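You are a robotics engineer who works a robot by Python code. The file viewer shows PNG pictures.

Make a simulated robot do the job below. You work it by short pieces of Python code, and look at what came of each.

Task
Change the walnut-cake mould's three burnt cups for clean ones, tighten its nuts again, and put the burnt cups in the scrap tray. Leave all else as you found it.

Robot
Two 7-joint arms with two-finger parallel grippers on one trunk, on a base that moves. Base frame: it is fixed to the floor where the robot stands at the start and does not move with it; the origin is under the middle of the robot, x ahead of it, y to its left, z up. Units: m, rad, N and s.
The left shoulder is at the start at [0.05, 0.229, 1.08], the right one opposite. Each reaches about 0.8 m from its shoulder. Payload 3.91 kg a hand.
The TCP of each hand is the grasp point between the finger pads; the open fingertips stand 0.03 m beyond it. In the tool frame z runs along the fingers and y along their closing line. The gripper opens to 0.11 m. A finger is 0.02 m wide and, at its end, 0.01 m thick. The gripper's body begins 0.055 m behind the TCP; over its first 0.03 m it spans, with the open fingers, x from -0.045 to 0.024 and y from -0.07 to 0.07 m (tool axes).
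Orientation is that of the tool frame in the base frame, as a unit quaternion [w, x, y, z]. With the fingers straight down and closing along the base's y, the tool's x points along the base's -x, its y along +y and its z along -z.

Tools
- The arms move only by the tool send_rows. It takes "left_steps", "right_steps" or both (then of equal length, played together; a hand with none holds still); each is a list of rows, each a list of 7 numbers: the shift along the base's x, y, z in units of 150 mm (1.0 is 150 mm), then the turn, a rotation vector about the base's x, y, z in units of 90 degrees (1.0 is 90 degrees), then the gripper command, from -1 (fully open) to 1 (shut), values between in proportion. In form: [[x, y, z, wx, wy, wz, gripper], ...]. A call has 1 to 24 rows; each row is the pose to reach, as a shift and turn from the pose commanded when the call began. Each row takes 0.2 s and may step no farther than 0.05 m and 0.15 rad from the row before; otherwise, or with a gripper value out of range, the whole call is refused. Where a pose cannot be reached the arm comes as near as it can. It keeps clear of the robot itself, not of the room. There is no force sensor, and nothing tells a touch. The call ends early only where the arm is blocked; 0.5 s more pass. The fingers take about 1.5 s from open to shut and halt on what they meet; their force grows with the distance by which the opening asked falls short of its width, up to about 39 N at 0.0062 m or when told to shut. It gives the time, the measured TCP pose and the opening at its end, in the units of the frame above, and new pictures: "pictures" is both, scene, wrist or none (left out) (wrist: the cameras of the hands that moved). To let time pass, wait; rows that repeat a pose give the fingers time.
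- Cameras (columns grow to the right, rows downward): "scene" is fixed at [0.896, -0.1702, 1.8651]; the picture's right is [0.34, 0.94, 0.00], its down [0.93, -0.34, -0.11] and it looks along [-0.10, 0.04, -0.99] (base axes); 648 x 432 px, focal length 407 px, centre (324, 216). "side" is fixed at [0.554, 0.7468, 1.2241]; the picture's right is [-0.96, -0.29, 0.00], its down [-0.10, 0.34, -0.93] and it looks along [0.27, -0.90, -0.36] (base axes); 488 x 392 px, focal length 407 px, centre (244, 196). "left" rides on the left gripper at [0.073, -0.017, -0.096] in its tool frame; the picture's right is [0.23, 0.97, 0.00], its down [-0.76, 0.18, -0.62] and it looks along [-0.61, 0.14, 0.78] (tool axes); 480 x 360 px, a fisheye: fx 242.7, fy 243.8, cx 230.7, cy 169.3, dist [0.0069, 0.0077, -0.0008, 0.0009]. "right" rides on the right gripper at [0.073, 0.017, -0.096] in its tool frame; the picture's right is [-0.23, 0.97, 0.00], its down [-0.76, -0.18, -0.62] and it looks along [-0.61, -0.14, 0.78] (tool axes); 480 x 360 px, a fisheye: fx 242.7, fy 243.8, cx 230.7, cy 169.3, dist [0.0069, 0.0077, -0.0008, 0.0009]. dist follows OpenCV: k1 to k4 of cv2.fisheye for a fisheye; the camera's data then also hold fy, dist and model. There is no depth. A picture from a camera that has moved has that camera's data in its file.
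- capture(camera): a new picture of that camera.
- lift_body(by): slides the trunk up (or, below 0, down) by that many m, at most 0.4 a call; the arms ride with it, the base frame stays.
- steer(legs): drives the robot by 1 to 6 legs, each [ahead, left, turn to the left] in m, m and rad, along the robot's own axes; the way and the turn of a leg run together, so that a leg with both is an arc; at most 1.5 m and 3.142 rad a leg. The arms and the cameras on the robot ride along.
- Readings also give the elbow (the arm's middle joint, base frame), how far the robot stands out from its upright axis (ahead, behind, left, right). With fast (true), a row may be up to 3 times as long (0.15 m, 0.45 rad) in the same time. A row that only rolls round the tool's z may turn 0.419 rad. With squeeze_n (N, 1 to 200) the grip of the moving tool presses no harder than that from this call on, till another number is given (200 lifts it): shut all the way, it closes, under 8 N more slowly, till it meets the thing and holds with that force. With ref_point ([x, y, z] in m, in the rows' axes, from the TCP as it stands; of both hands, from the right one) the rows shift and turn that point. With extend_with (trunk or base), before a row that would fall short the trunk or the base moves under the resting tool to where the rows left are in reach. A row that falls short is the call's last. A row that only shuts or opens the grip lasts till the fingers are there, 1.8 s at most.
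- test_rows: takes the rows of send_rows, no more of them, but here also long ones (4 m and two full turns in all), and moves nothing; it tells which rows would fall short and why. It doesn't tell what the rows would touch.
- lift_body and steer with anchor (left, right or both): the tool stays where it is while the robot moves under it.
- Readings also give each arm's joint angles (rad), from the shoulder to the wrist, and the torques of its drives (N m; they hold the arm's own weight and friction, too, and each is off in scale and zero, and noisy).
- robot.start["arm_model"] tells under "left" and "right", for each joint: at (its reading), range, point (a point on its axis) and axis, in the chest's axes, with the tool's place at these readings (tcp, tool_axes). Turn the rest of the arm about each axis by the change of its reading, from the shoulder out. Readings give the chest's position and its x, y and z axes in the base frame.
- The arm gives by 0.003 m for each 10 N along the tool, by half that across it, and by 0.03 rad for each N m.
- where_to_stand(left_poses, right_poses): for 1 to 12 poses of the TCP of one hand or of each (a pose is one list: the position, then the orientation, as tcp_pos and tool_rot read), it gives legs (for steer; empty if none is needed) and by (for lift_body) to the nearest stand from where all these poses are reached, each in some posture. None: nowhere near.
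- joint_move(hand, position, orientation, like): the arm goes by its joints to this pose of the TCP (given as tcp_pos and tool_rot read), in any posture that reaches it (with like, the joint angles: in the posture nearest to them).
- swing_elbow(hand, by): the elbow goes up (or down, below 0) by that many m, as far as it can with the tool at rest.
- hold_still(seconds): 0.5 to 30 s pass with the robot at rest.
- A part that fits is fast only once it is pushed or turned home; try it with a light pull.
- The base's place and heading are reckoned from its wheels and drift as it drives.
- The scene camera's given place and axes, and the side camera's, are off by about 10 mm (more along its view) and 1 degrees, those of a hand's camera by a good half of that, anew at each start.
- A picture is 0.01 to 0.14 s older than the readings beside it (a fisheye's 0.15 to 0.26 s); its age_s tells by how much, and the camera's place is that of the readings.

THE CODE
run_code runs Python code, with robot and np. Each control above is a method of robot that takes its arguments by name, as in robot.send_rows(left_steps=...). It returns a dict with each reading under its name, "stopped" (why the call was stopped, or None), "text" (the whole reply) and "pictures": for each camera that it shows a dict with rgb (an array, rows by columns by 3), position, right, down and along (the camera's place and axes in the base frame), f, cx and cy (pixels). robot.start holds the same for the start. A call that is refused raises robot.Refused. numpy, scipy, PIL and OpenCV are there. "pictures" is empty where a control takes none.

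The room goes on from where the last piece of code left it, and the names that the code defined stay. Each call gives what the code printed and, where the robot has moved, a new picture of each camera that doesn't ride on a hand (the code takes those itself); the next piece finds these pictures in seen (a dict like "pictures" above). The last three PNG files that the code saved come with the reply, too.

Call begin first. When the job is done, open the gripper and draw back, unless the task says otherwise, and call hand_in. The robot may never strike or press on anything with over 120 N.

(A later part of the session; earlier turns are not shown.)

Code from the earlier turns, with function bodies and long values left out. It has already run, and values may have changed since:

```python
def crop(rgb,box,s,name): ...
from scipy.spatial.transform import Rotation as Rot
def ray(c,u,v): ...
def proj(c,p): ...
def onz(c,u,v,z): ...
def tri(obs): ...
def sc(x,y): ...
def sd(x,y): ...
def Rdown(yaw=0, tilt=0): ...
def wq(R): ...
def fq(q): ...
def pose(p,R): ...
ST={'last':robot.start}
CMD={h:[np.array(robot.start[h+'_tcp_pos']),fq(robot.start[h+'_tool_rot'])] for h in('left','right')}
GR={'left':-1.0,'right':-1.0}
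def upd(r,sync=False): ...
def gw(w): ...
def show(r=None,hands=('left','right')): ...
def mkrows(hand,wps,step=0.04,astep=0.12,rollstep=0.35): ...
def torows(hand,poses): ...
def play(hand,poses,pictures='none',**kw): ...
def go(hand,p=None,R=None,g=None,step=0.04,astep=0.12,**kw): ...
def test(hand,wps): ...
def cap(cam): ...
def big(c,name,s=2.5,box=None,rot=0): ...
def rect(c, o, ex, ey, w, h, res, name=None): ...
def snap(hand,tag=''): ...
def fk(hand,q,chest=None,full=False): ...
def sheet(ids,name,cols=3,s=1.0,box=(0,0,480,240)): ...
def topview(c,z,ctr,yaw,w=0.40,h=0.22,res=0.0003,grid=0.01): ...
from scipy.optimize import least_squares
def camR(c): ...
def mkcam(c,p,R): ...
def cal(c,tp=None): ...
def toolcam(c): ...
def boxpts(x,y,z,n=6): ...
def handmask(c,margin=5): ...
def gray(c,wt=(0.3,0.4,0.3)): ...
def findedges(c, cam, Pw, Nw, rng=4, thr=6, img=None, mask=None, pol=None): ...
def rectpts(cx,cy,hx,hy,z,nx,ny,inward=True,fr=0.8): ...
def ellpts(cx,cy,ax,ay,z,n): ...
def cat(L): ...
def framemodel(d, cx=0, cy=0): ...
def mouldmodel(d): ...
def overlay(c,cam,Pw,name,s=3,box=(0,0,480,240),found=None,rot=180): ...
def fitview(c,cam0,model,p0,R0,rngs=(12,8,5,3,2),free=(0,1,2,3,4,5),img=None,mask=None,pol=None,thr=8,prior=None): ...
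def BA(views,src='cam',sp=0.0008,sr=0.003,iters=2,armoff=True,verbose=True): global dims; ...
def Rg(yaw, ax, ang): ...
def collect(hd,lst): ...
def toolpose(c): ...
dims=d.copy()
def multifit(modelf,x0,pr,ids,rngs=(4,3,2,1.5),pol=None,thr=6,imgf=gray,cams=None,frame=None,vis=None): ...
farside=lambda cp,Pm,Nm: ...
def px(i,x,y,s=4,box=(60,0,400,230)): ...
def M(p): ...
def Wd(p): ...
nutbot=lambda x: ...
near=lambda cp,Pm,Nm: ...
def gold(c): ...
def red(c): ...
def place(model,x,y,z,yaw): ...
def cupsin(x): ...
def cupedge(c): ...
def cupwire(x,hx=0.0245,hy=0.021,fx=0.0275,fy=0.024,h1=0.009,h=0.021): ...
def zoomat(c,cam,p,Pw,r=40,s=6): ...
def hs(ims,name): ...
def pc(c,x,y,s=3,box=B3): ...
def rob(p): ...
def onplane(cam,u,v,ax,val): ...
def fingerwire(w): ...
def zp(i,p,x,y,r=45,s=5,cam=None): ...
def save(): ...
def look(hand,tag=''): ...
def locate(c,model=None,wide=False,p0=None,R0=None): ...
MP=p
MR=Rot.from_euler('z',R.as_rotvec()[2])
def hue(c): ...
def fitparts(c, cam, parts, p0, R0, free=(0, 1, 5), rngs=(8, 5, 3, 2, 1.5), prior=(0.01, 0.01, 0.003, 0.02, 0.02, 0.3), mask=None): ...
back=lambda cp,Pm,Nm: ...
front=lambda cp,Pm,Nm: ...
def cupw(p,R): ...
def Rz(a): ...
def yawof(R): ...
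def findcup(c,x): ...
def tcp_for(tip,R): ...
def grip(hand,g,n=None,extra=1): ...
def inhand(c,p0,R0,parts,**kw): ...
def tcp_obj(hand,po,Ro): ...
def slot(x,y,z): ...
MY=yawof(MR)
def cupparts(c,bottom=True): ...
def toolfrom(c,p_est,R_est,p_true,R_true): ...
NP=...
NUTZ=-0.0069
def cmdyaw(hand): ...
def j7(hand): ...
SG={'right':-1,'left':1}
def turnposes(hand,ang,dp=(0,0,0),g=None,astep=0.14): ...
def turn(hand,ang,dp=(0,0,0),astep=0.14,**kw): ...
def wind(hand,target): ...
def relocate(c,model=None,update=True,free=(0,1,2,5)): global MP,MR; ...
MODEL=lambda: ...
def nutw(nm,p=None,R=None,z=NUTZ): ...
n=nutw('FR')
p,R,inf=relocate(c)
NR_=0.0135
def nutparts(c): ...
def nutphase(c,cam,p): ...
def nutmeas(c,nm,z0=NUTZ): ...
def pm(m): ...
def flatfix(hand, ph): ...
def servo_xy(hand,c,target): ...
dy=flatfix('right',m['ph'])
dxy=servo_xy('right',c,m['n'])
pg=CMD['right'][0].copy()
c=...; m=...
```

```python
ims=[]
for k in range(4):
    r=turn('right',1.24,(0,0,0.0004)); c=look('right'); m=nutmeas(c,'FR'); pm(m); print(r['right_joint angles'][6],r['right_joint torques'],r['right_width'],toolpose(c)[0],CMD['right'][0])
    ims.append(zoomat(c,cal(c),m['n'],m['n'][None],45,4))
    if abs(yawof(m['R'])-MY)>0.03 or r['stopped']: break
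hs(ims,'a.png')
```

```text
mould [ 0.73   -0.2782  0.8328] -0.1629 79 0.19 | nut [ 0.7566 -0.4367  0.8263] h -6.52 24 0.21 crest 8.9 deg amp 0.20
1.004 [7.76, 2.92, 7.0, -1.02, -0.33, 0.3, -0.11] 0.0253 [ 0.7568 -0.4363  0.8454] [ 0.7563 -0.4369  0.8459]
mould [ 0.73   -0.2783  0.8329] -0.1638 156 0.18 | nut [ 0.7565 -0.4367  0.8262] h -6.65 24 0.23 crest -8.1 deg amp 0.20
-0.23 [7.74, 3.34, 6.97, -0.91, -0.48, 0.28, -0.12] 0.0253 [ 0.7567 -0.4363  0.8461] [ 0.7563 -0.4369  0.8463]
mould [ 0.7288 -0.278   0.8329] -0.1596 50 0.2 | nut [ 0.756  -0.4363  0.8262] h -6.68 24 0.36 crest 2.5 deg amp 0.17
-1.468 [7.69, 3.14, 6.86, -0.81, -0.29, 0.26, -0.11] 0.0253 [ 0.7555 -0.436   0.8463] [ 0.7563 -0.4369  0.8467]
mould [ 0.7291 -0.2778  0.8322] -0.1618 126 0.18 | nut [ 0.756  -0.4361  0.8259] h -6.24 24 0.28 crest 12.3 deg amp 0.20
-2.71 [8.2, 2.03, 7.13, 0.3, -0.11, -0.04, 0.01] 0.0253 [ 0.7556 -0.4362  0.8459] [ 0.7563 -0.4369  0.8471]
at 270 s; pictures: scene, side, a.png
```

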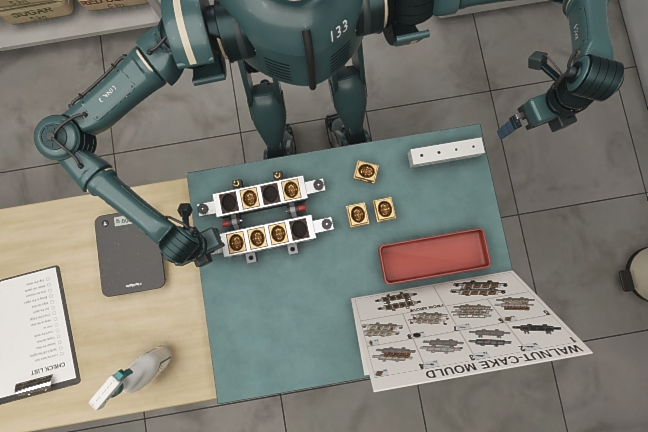

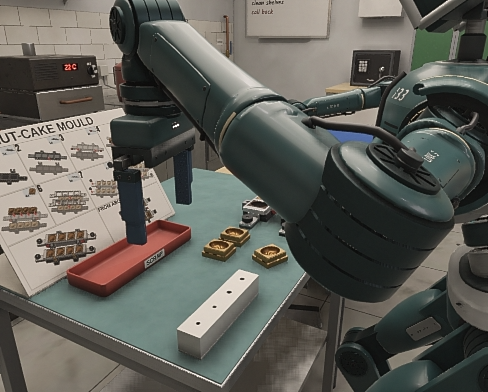

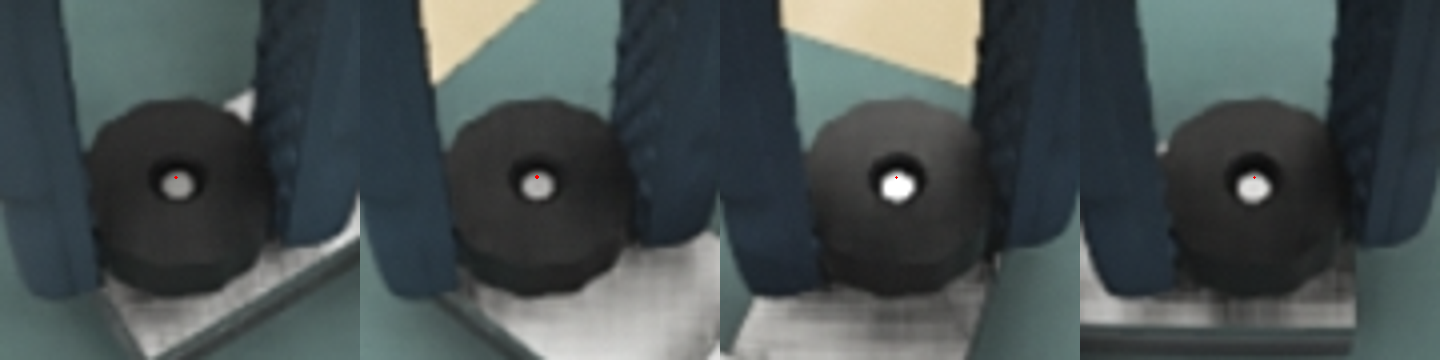

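```python
ims=[]
for k in range(2):
    r=go('right',CMD['right'][0]+[0,0,0.0015]); c=look('right'); m=nutmeas(c,'FR',m['h']); pm(m); print(r['right_joint torques'],r['right_width'],toolpose(c)[0],CMD['right'][0])
    ims.append(zoomat(c,cal(c),m['n'],m['n'][None],45,6))
hs(ims,'a.png')
```

```text
mould [ 0.7291 -0.2778  0.8322] -0.1615 126 0.18 | nut [ 0.756  -0.4362  0.8259] h -6.32 23 0.33 crest 12.1 deg amp 0.20
[9.68, 2.48, 8.55, 0.5, -0.01, 0.17, 0.07] 0.0253 [ 0.7556 -0.4362  0.8459] [ 0.7563 -0.4369  0.8486]
mould [ 0.7288 -0.2787  0.8328] -0.1606 125 0.18 | nut [ 0.7558 -0.4371  0.8265] h -6.29 23 0.31 crest 12.1 deg amp 0.20
[10.56, 2.51, 9.5, 0.26, -0.08, 0.12, 0.05] 0.0253 [ 0.7553 -0.4372  0.8466] [ 0.7563 -0.4369  0.8501]
at 272 s; pictures: scene, side, a.png
```

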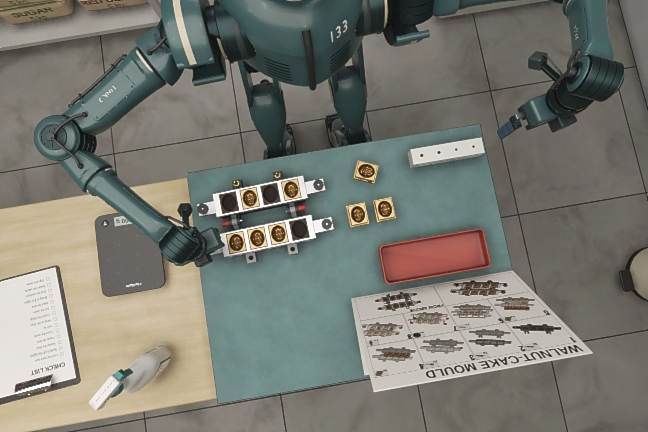

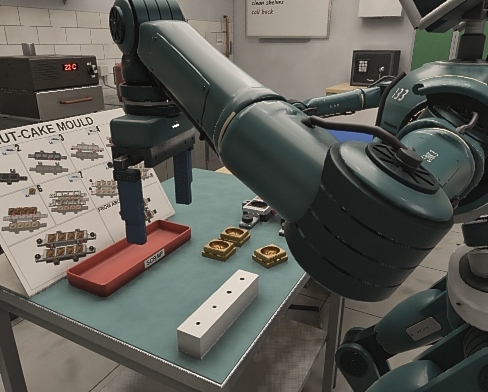

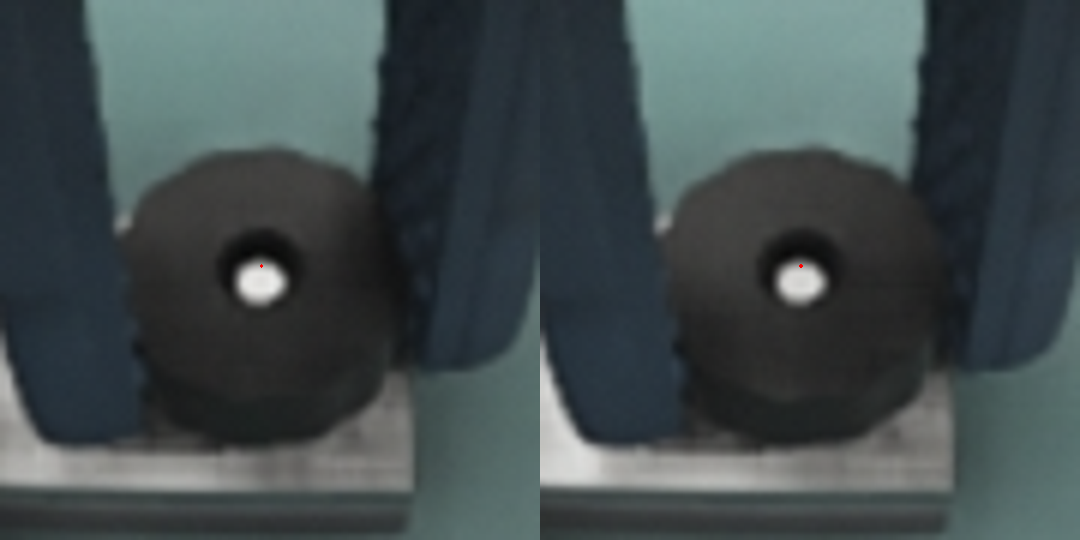

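```python
FLAT=np.radians(21.0)
def flatfix(hand,ph,want=None):
    a=cmdyaw(hand)+np.pi/2-(ph+FLAT); a=(a+np.pi/12)%(np.pi/6)-np.pi/12; return -a
NH={k:NUTZ+0.0003 for k in NP}; TURNS={k:0.0 for k in NP}; TURNS['FR']=5.38
def setmould(p,R,w=0.5):
    global MP,MR,MY
    MP=MP+w*np.append((p-MP)[:2],0); MY=MY+w*(yawof(R)-MY); MR=Rz(MY)
def engage(hand,nm,ccw=True,sq=200):
    n=nutw(nm,z=NH[nm]); zh=0.873
    if CMD[hand][0][2]<zh-0.001: go(hand,[CMD[hand][0][0],CMD[hand][0][1],zh],step=0.015)
    go(hand,[n[0],n[1],zh],g=gw(0.038))
    wind(hand,(2.55 if ccw else -2.55)*-SG[hand])
    c=look(hand); m=nutmeas(c,nm,NH[nm]); pm(m); NH[nm]=m['h']
    if m['N']>80: setmould(m['p'],m['R'])
    dy=flatfix(hand,m['ph']); dxy=servo_xy(hand,c,m['n'])
    if np.linalg.norm(dxy)>0.004: raise RuntimeError('nut off '+str(dxy))
    go(hand,CMD[hand][0]+dxy*0.7,Rz(dy)*CMD[hand][1],astep=0.3)
    pg=CMD[hand][0].copy(); pg[2]=MP[2]+m['h']+0.0195
    go(hand,pg,step=0.008); w=grip(hand,1,sq); print('grip',w)
    return c,m
def stroke(hand,ccw=True,rise=0.0,parts=1,lim=2.8):
    ang=(lim*(SG[hand] if ccw else -SG[hand])-j7(hand))*SG[hand]; tq=[]
    for k in range(parts):
        r=turn(hand,ang/parts,(0,0,rise*ang/parts/(2*np.pi))); tq.append((r[hand+'_joint torques'][6],r[hand+'_width']))
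        if r['stopped']: break
    return ang,tq
def pull(hand,nm,d=0.003):
    c0=look(hand); z0=toolpose(c0)[0][2]; t0=ST['last'][hand+'_joint torques'][0]; p0=CMD[hand][0].copy()
    go(hand,p0+[0,0,d],step=0.0015); c=look(hand); z1=toolpose(c)[0][2]; m=nutmeas(c,nm,z1-0.0195-MP[2]); pm(m)
    print('pull: rose %.1f mm, torque %+.1f'%((z1-z0)*1000,ST['last'][hand+'_joint torques'][0]-t0))
    return c,m,p0
go('right',CMD['right'][0]-[0,0,0.004]); grip('right',gw(0.038))
c,m=engage('right','FR'); ims=[zoomat(c,cal(c),m['n'],m['n'][None],40,6)]
a,tq=stroke('right',True,0.001,4); TURNS['FR']+=a; print(a,tq)
c,m,p0=pull('right','FR'); ims.append(zoomat(c,cal(c),m['n'],m['n'][None],40,6)); hs(ims,'a.png')
```

```text
mould [ 0.7297 -0.2783  0.8327] -0.1595 104 0.15 | nut [ 0.7569 -0.4366  0.8271] h -5.60 42 0.29 crest 13.5 deg amp 0.22
grip 0.0263
5.327 [(-0.09, 0.0263), (-0.11, 0.0263), (-0.1, 0.0263), (-0.08, 0.0263)]
mould [ 0.73   -0.2777  0.8329] -0.1618 112 0.24 | nut [ 0.7568 -0.4361  0.8285] h -4.39 26 0.43 crest -8.3 deg amp 0.19
pull: rose -0.9 mm, torque +2.3
at 292 s; pictures: scene, side, a.png
```

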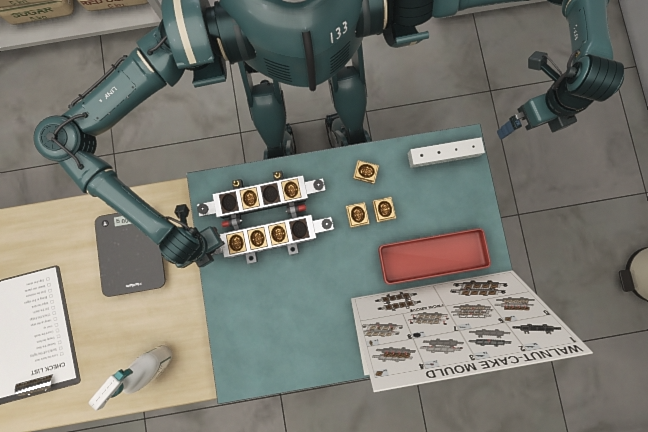

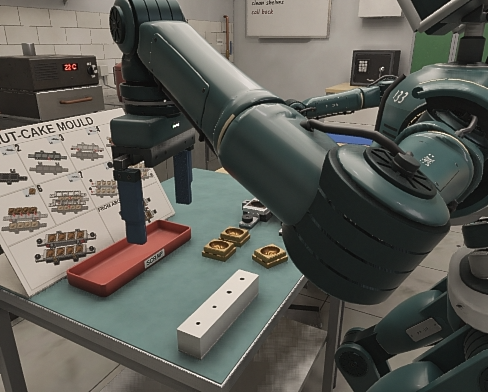

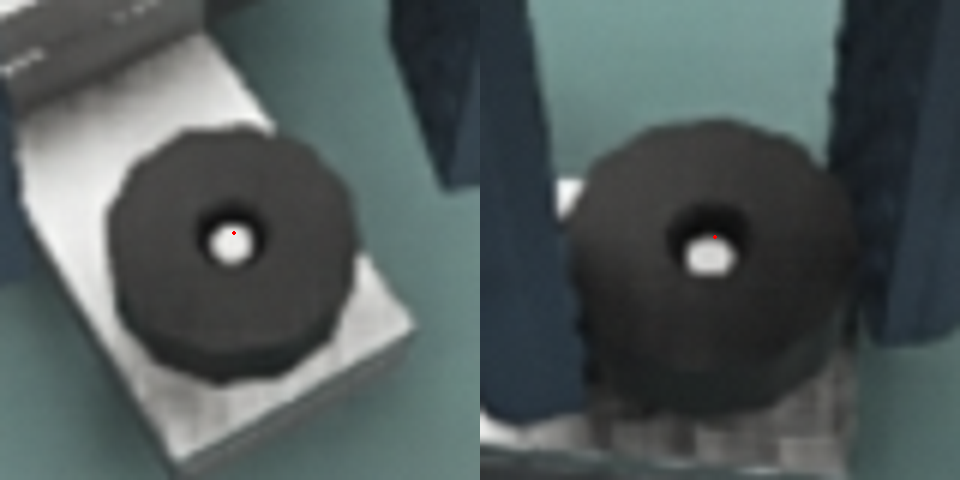

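```python
PITCH=0.00125
def unscrew(hand,nm,maxn=4,sq=200,parts=1):
    ims=[]
    for k in range(maxn):
        c,m=engage(hand,nm,True,sq); h0=m['h']
        a,tq=stroke(hand,True,PITCH,parts); TURNS[nm]+=a; print(nm,'turns %.2f'%(TURNS[nm]/2/np.pi),tq)
        if ST['last']['stopped']: return 'stopped',ims
        t0=ST['last'][hand+'_joint torques'][0]
        c,m,p0=pull(hand,nm); ims.append(zoomat(c,cal(c),m['n'],m['n'][None],40,3))
        if m['h']-(h0+PITCH*a/2/np.pi)>0.0013 and ST['last'][hand+'_joint torques'][0]-t0<2.0: return 'free?',ims
        NH[nm]=h0+PITCH*a/2/np.pi
        go(hand,p0); grip(hand,gw(0.038))
    return 'held',ims
go('right',p0); grip('right',gw(0.038)); NH['FR']=-0.0044
s,ims=unscrew('right','FR',4); print(s); hs(ims,'a.png')
```

```text
mould [ 0.7308 -0.2794  0.8338] -0.1605 103 0.21 | nut [ 0.7579 -0.4378  0.8296] h -4.19 42 0.32 crest -10.2 deg amp 0.26
grip 0.0267
FR turns 2.53 [(-0.11, 0.0266)]
mould [ 0.7299 -0.2783  0.8338] -0.1602 116 0.26 | nut [ 0.757  -0.4367  0.8301] h -3.69 26 0.32 crest -13.4 deg amp 0.16
pull: rose 1.0 mm, torque +1.6
mould [ 0.7297 -0.2789  0.8342] -0.16 105 0.17 | nut [ 0.7568 -0.4373  0.8311] h -3.14 41 0.27 crest -13.0 deg amp 0.25
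grip 0.025
FR turns 3.37 [(-0.07, 0.025)]
mould [ 0.7304 -0.2788  0.8332] -0.1626 124 0.16 | nut [ 0.7571 -0.4372  0.83  ] h -3.11 18 0.23 crest -12.0 deg amp 0.22
pull: rose -0.0 mm, torque +0.9
mould [ 0.7295 -0.279   0.8328] -0.1587 104 0.17 | nut [ 0.7568 -0.4373  0.83  ] h -2.80 41 0.22 crest -12.1 deg amp 0.24
grip 0.0266
FR turns 4.21 [(-0.06, 0.0266)]
mould [ 0.7296 -0.2787  0.833 ] -0.16 133 0.18 | nut [ 0.7567 -0.4371  0.8325] h -0.49 22 0.36 crest -11.0 deg amp 0.22
pull: rose 2.2 mm, torque -0.1
mould [ 0.729  -0.278   0.8333] -0.1606 106 0.15 | nut [ 0.7561 -0.4363  0.8309] h -2.48 42 0.23 crest -10.9 deg amp 0.28
grip 0.0267
FR turns 5.03 [(-0.04, 0.0267)]
mould [ 0.7302 -0.2781  0.8329] -0.1622 137 0.15 | nut [ 0.757  -0.4365  0.8339] h 0.97 23 0.3 crest 12.8 deg amp 0.19
pull: rose 3.6 mm, torque -0.1
free?
at 369 s; pictures: scene, side, a.png
```

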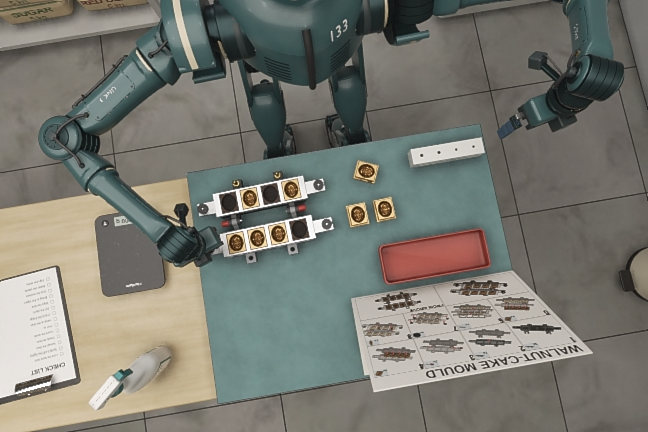

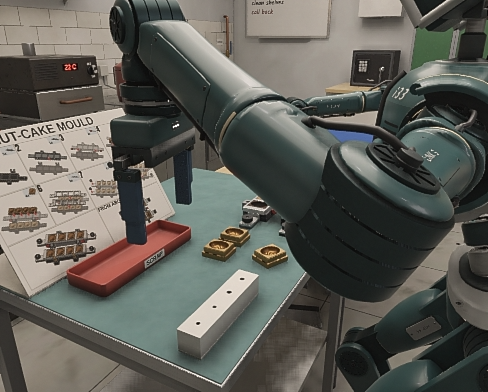

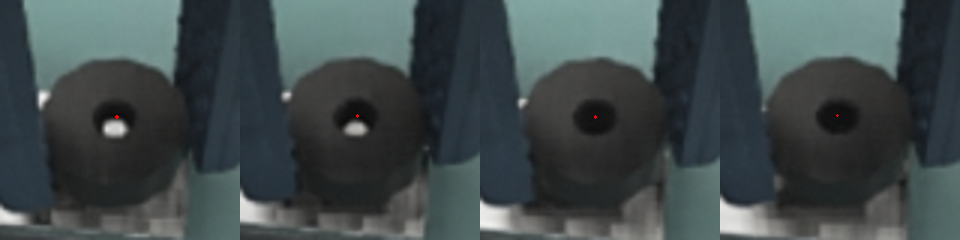

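```python
PITCH=0.001
p0=CMD['right'][0].copy()
for dz in(0.004,0.009,0.016):
    r=go('right',p0+[0,0,dz],step=0.002); print(dz,np.array(r['right_tcp_pos'])-p0,r['right_joint torques'][0],r['right_width'])
go('right',p0+[0,0,0.04],step=0.01); c=look('right')
def nutinhand(c):
    q,_,inf=fitparts(c,toolcam(c),nutparts(c),np.array([0,0,0.0195]),Rot.from_euler('x',np.pi),free=(0,1,2),rngs=(5,3,2,1.5),prior=(0.002,0.0003,0.0007,1,1,1)); return q,inf
q,inf=nutinhand(c); print(q,inf['N'],inf['med'])
big(c,'a.png',4,(60,0,400,230),180)
go('right',p0+[0.045,0,0.04],step=0.02); c=look('right'); big(c,'b.png',4,(60,0,400,230),180)
```

```text
0.004 [-0.0006  0.0002  0.0021] 8.58 0.0267
0.009 [-0.001  -0.0005  0.0095] 8.51 0.0267
0.016 [-0.0008  0.0015  0.0152] 8.36 0.0267
[0.     0.     0.0196] 26 0.2
at 375 s; pictures: scene, side, a.png, b.png
```

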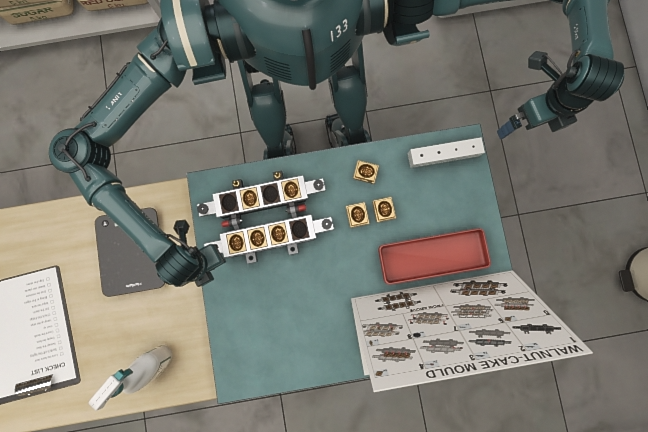

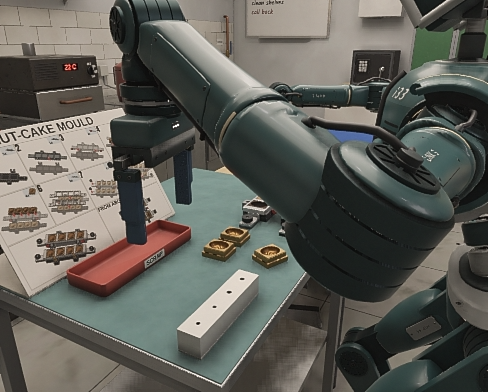

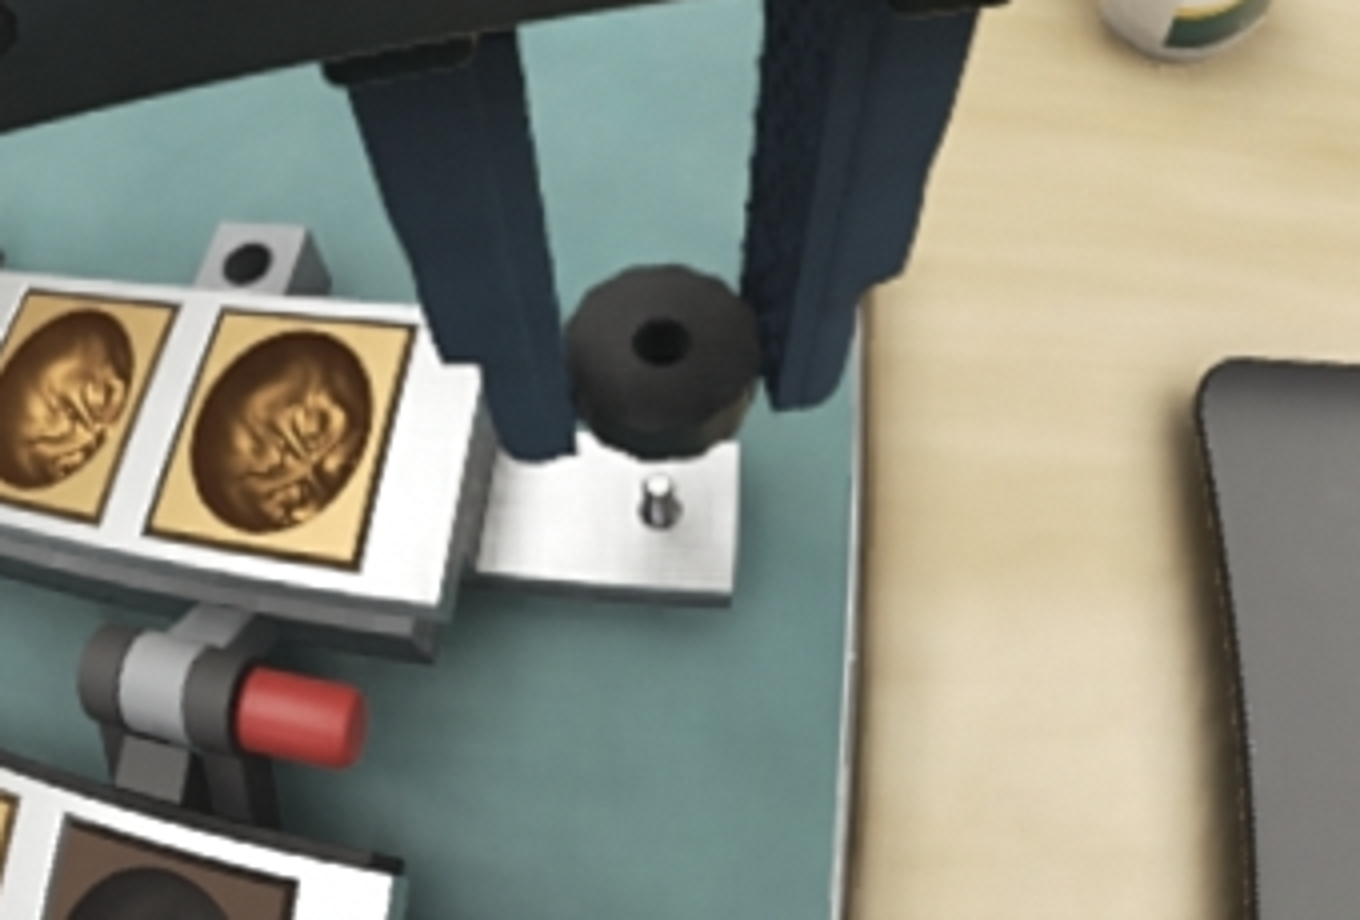

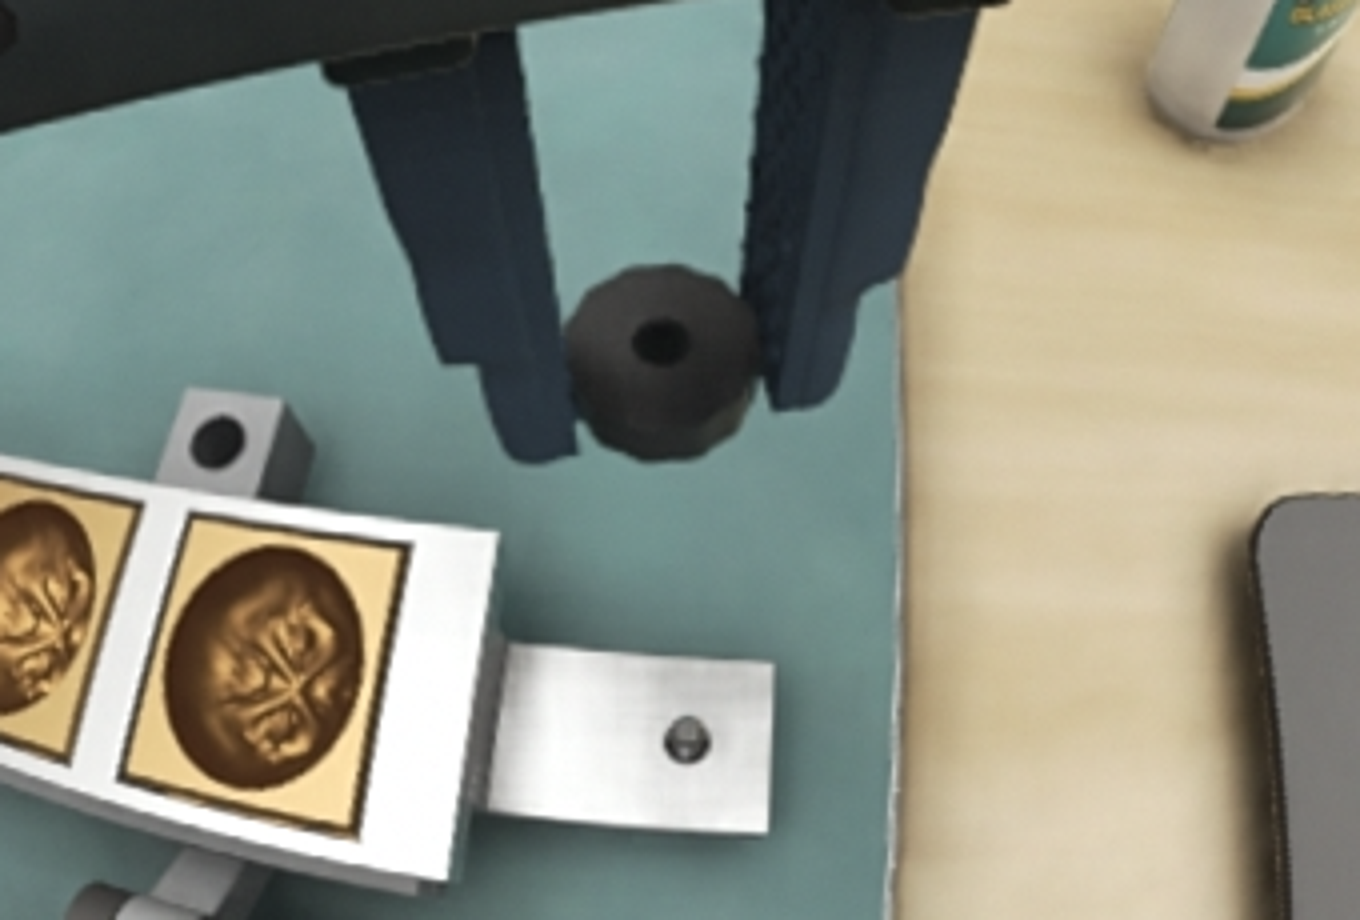

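```python
NS={'FR':slot(128,-150,0.816),'NR':slot(128,-95,0.816),'FL':slot(75,375,0.816),'NL':slot(5,375,0.816)}
pt=NS['FR']+[0,0,0.0196]
go('right',pt+[0,0,0.05],Rdown(MY)); go('right',pt+[0,0,0.006],step=0.015)
for dz in(0.003,0.001,-0.001,-0.003):
    r=go('right',pt+[0,0,dz],step=0.002); c=look('right'); print(dz,(toolpose(c)[0]-pt)*1000,ST['last']['right_joint torques'],nutinhand(c)[0])
big(c,'a.png',4,(60,0,400,230),180)
```

```text
0.003 [-0.4979  0.7771  3.296 ] [10.25, 2.26, 7.15, 0.43, -0.05, -0.05, -0.03] [0.0002 0.0001 0.0195]
0.001 [-0.8103  1.1501  1.7381] [10.26, 2.27, 7.24, 0.46, -0.06, -0.04, -0.02] [0.0001 0.0002 0.0195]
-0.001 [-0.2111  1.7516 -1.0129] [10.27, 2.6, 7.13, 0.49, -0.06, -0.05, -0.02] [0.0001 0.0001 0.0195]
-0.003 [-1.2918  0.9536 -1.2699] [9.24, 2.22, 6.32, 0.44, 0.0, -0.07, -0.02] [0.0001 0.0001 0.0195]
at 381 s; pictures: scene, side, a.png
```

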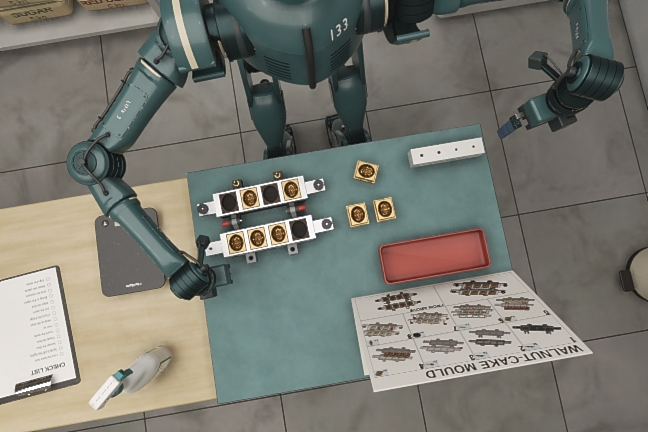

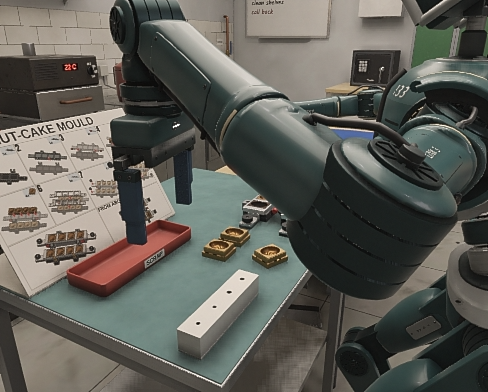

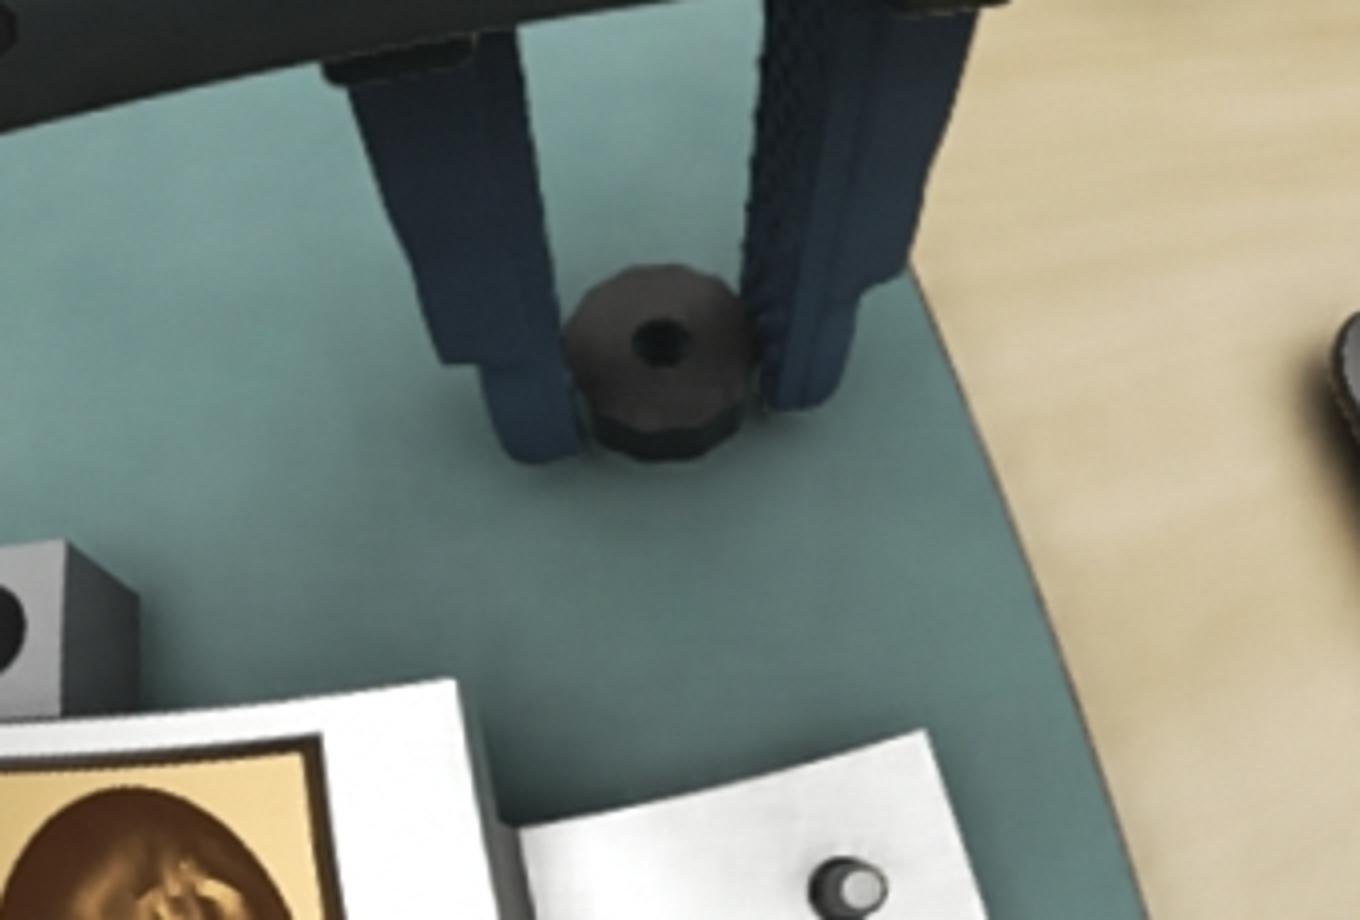

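```python
go('right',pt+[0,0,-0.0018]); grip('right',gw(0.038)); go('right',pt+[0,0,0.045],step=0.015); c=look('right')
def findnut(c,p):
    q,_,inf=fitparts(c,cal(c),nutparts(c),np.array([p[0],p[1],0.815]),Rz(0),free=(0,1),rngs=(6,3,2,1.5)); return q,inf
for k in NS: NS[k][2]=0.815
q,inf=findnut(c,NS['FR']); print(q,NS['FR'],inf['N'],inf['med']); NS['FR']=q
def unscrew(hand,nm,maxn=6,sq=200):
    for k in range(maxn):
        c,m=engage(hand,nm,True,sq); h0=m['h']
        if TURNS[nm]==0:
            r=turn(hand,0.3,astep=0.04); TURNS[nm]+=0.3; c=look(hand); m=nutmeas(c,nm); pm(m); print('first',r[hand+'_joint torques'][6],r[hand+'_width'])
            if abs(yawof(m['R'])-MY)>0.02: return 'mould moved',c
        a,tq=stroke(hand,True,PITCH,1); TURNS[nm]+=a; print(nm,'turns %.2f'%(TURNS[nm]/2/np.pi),tq)
        if ST['last']['stopped']: return 'stopped',c
        NH[nm]=min(h0+PITCH*a/2/np.pi,-0.0024)
        if TURNS[nm]>3.9*2*np.pi:
            t0=ST['last'][hand+'_joint torques'][0]
            c,m,p0=pull(hand,nm,0.0045)
            if m['h']>-0.0003 and ST['last'][hand+'_joint torques'][0]-t0<2.0: return 'free',c
            go(hand,p0)
        grip(hand,gw(0.038))
    return 'held',c
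go('right',[0.75,-0.44,0.885])
s,c=unscrew('right','NR'); print(s); big(c,'a.png',3,(0,0,480,240),180)
```

```text
[ 0.831  -0.4461  0.815 ] [ 0.8318 -0.4469  0.815 ] 41 0.16
mould [ 0.7295 -0.2785  0.8328] -0.1601 29 0.18 | nut [ 0.6539 -0.4203  0.8266] h -6.24 41 0.29 crest 5.9 deg amp 0.23
grip 0.025
mould [ 0.7295 -0.2788  0.8329] -0.1624 13 0.19 | nut [ 0.6536 -0.4203  0.8262] h -6.72 24 0.22 crest -8.6 deg amp 0.22
first -0.19 0.025
NR turns 0.89 [(-0.1, 0.025)]
mould [ 0.729  -0.279   0.8328] -0.1604 27 0.18 | nut [ 0.6534 -0.4207  0.8277] h -5.16 42 0.2 crest -4.9 deg amp 0.20
grip 0.0263
NR turns 1.72 [(-0.1, 0.0263)]
mould [ 0.7299 -0.2781  0.8329] -0.1613 29 0.14 | nut [ 0.6542 -0.4198  0.8284] h -4.50 42 0.26 crest -4.2 deg amp 0.23
grip 0.0265
NR turns 2.55 [(-0.02, 0.0265)]
mould [ 0.7301 -0.2783  0.8329] -0.1601 29 0.17 | nut [ 0.6545 -0.42    0.8293] h -3.57 42 0.34 crest -5.5 deg amp 0.24
grip 0.0251
NR turns 3.39 [(-0.09, 0.0251)]
mould [ 0.7293 -0.2777  0.8329] -0.1613 28 0.15 | nut [ 0.6536 -0.4194  0.8298] h -3.08 40 0.3 crest -4.7 deg amp 0.21
grip 0.0267
NR turns 4.22 [(-0.05, 0.0264)]
mould [ 0.7301 -0.2781  0.8323] -0.1622 86 0.12 | nut [ 0.6542 -0.4197  0.8347] h 2.46 21 0.29 crest -3.9 deg amp 0.20
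pull: rose 3.3 mm, torque -0.3
free
at 474 s; pictures: scene, side, a.png
```

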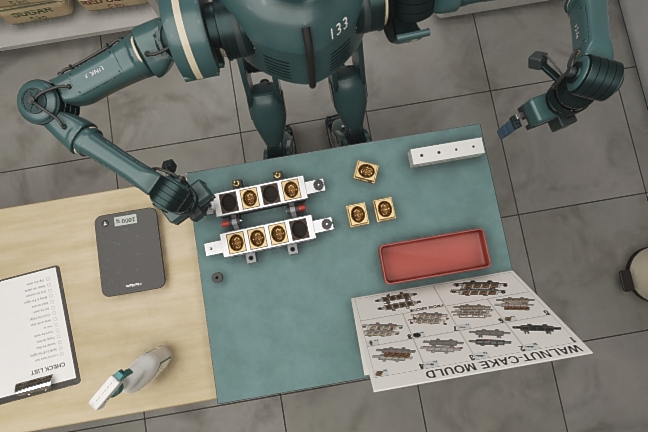

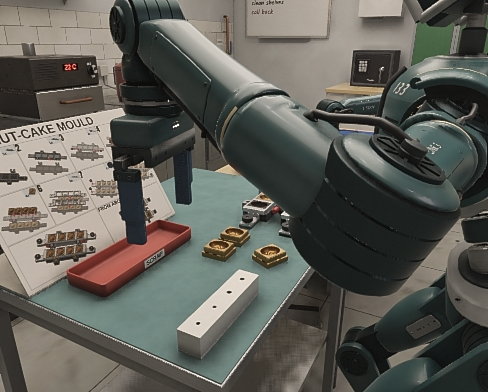

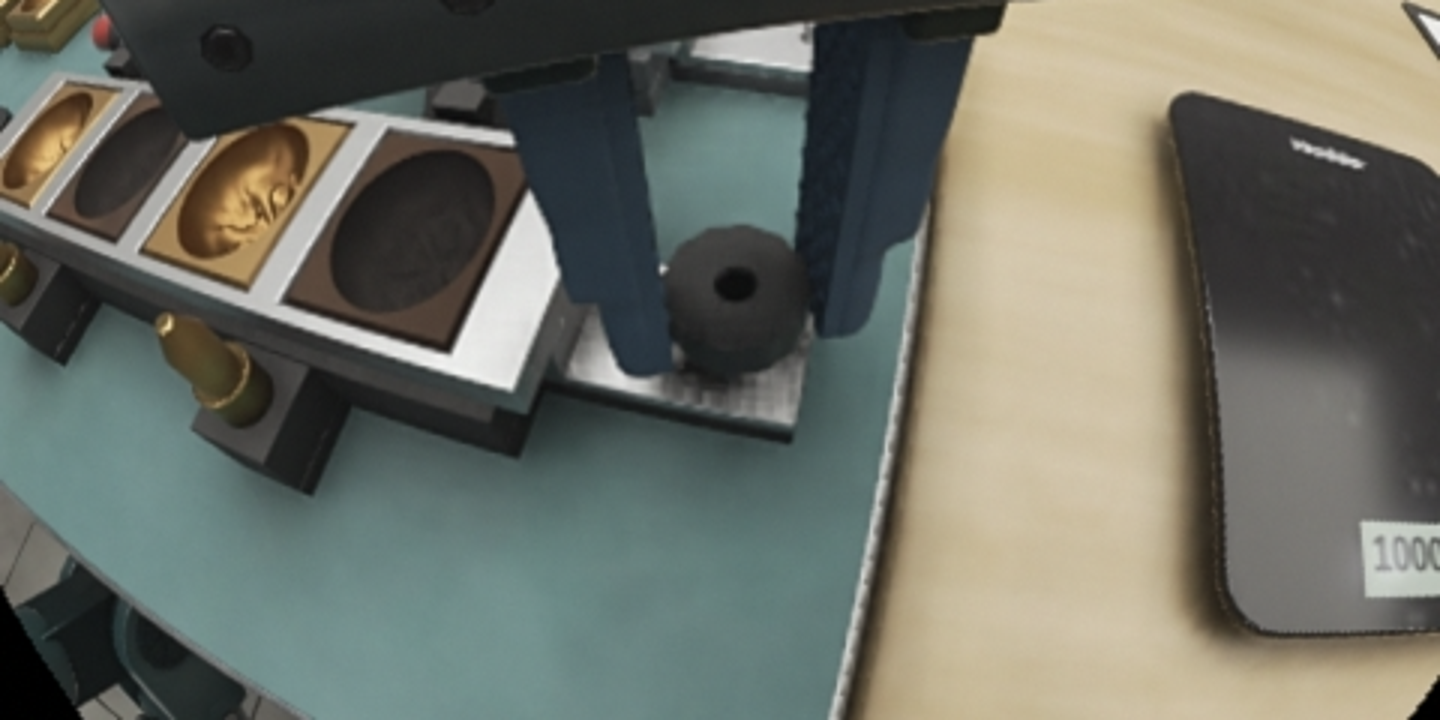

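```python
NS['FL']=slot(128,143,0.815); NS['NL']=slot(128,90,0.815)
def nut_away(hand,nm):
    p0=CMD[hand][0].copy()
    go(hand,p0+[0,0,0.012],step=0.003); go(hand,[p0[0],p0[1],0.90],step=0.015); c=look(hand)
    q,inf=nutinhand(c); print('in hand',q,inf['N'],inf['med'],ST['last'][hand+'_width'])
    assert 0.024<ST['last'][hand+'_width']<0.029
    pt=NS[nm]+[0,0,q[2]]
    go(hand,[pt[0],pt[1],0.90],Rdown(MY)); go(hand,pt+[0,0,0.006],step=0.015); r=go(hand,pt+[0,0,-0.0008],step=0.003)
    print(np.array(r[hand+'_tcp_pos'])-pt)
    grip(hand,gw(0.038)); go(hand,pt+[0,0,0.045],step=0.015); c=look(hand)
    q,inf=findnut(c,NS[nm]); print(q,NS[nm],inf['N'],inf['med']); NS[nm]=q
    go(hand,[pt[0],pt[1],0.89]); return c
c=nut_away('right','NR'); big(c,'a.png',2.5,(0,0,480,240),180)
n=nutw('FL'); go('right',[n[0],n[1],0.89])
s,c=unscrew('right','FL'); print(s); big(c,'b.png',2.5,(0,0,480,240),180)
```

```text
in hand [-0.0004 -0.      0.0194] 27 0.24 0.0264
[-0.0009  0.0005 -0.0012]
[ 0.8402 -0.3911  0.815 ] [ 0.8406 -0.3926  0.815 ] 40 0.17
mould [ 0.7302 -0.2769  0.8332] -0.1611 76 0.17 | nut [ 0.8059 -0.1352  0.8255] h -7.67 41 0.28 crest 6.6 deg amp 0.22
grip 0.027
mould [ 0.729  -0.2776  0.8332] -0.1625 74 0.15 | nut [ 0.8049 -0.136   0.8258] h -7.46 20 0.46 crest -6.6 deg amp 0.25
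first -0.17 0.027
FL turns 0.88 [(-0.1, 0.0269)]
mould [ 0.729  -0.2788  0.8334] -0.1669 79 0.18 | nut [ 0.8052 -0.1375  0.8286] h -4.79 37 0.2 crest -9.1 deg amp 0.27
grip 0.025
FL turns 1.72 [(-0.1, 0.025)]
mould [ 0.7289 -0.2783  0.834 ] -0.1599 80 0.2 | nut [ 0.8044 -0.1366  0.828 ] h -6.00 42 0.21 crest -7.3 deg amp 0.19
grip 0.0267
FL turns 2.56 [(-0.07, 0.0265)]
mould [ 0.7287 -0.2776  0.8337] -0.1611 81 0.18 | nut [ 0.8044 -0.136   0.8289] h -4.80 42 0.35 crest -3.8 deg amp 0.21
grip 0.0267
FL turns 3.39 [(0.09, 0.0267)]
mould [ 0.7302 -0.2773  0.8322] -0.1582 80 0.14 | nut [ 0.8055 -0.1354  0.8284] h -3.79 40 0.21 crest -4.8 deg amp 0.20
grip 0.0249
FL turns 4.22 [(-0.06, 0.0249)]
mould [ 0.7294 -0.2782  0.8329] -0.1587 69 0.12 | nut [ 0.8047 -0.1363  0.8335] h 0.62 23 0.37 crest -5.5 deg amp 0.23
pull: rose 2.9 mm, torque -0.2
free
at 573 s; pictures: scene, side, a.png, b.png
```

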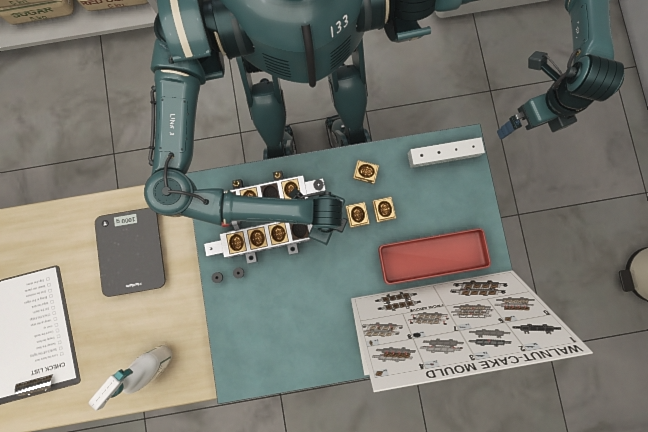

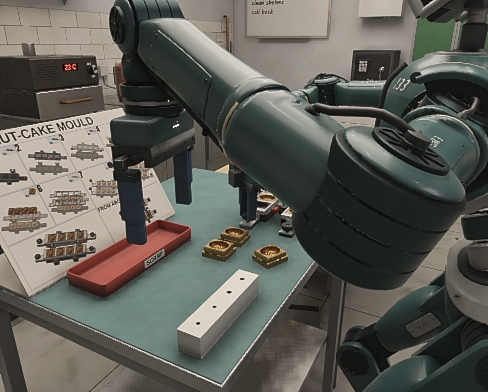

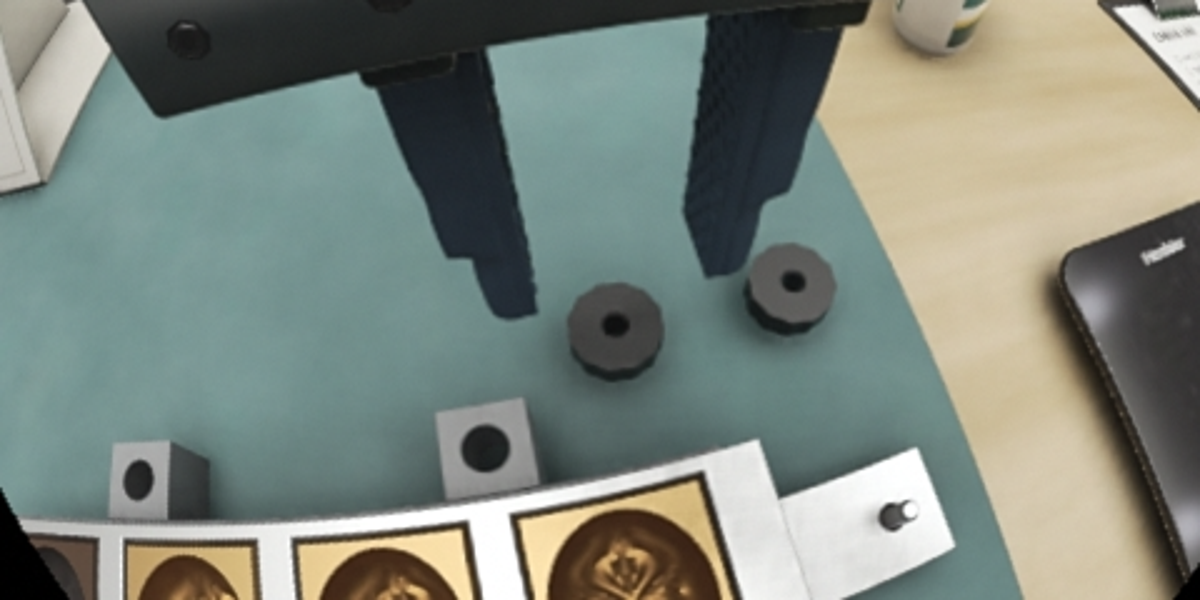

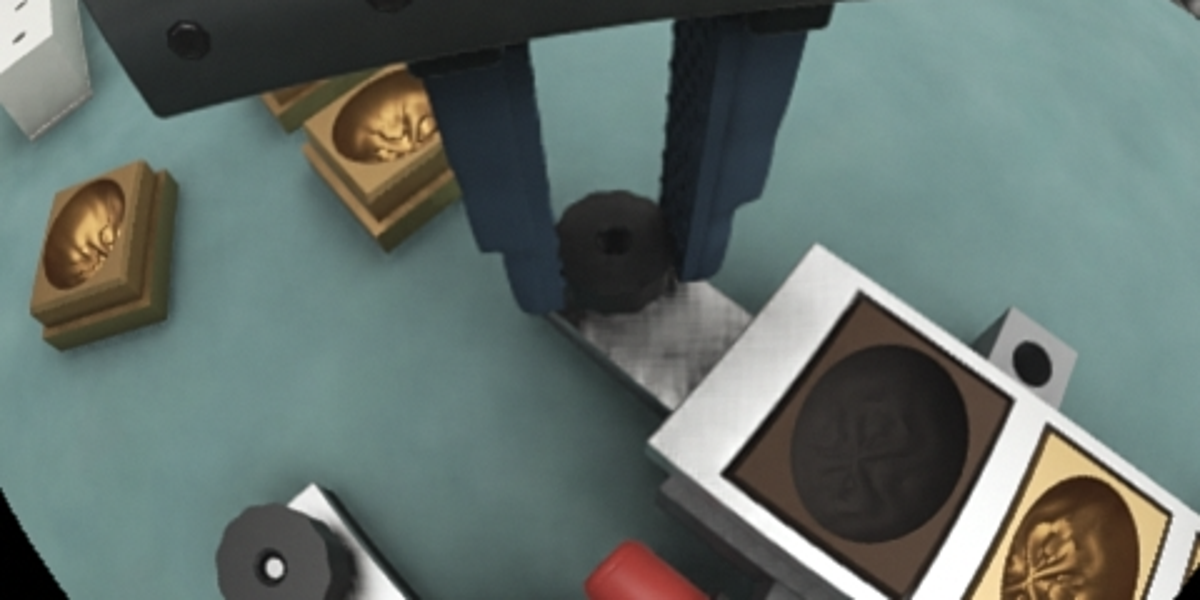

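```python
c=nut_away('right','FL')
n=nutw('NL'); go('right',[n[0],n[1],0.89])
s,c=unscrew('right','NL'); print(s); big(c,'b.png',2.5,(0,0,480,240),180)
```

```text
in hand [0.0003 0.     0.0195] 23 0.23 0.0249
[-0.0011  0.0023 -0.0005]
[ 0.8776 -0.1555  0.815 ] [ 0.8785 -0.1577  0.815 ] 40 0.17
mould [ 0.7289 -0.2783  0.8326] -0.1622 44 0.11 | nut [ 0.7021 -0.1199  0.8257] h -6.90 42 0.2 crest 5.2 deg amp 0.19
grip 0.0266
mould [ 0.729  -0.2782  0.8325] -0.1628 56 0.14 | nut [ 0.7024 -0.1198  0.8258] h -6.64 25 0.28 crest -8.7 deg amp 0.23
first -0.19 0.0266
NL turns 0.86 [(-0.11, 0.0263)]
mould [ 0.7308 -0.2772  0.8325] -0.1611 45 0.16 | nut [ 0.7038 -0.1188  0.8263] h -6.24 41 0.26 crest -13.6 deg amp 0.23
grip 0.0264
NL turns 1.69 [(-0.04, 0.0264)]
mould [ 0.7294 -0.2774  0.8319] -0.1615 45 0.14 | nut [ 0.7026 -0.119   0.8266] h -5.36 42 0.26 crest -14.0 deg amp 0.22
grip 0.025
NL turns 2.53 [(-0.12, 0.025)]
mould [ 0.7291 -0.2771  0.8318] -0.162 45 0.11 | nut [ 0.7023 -0.1187  0.8274] h -4.33 42 0.26 crest 14.0 deg amp 0.21
grip 0.0264
NL turns 3.37 [(-0.1, 0.0263)]
mould [ 0.7296 -0.2787  0.833 ] -0.161 46 0.17 | nut [ 0.7027 -0.1203  0.8295] h -3.44 41 0.22 crest -10.5 deg amp 0.23
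grip 0.027
NL turns 4.18 [(-0.05, 0.0269)]
mould [ 0.7296 -0.2782  0.832 ] -0.1614 114 0.18 | nut [ 0.7027 -0.1198  0.8332] h 1.16 22 0.48 crest 10.2 deg amp 0.25
pull: rose 3.2 mm, torque -0.2
free
at 672 s; pictures: scene, side, b.png
```

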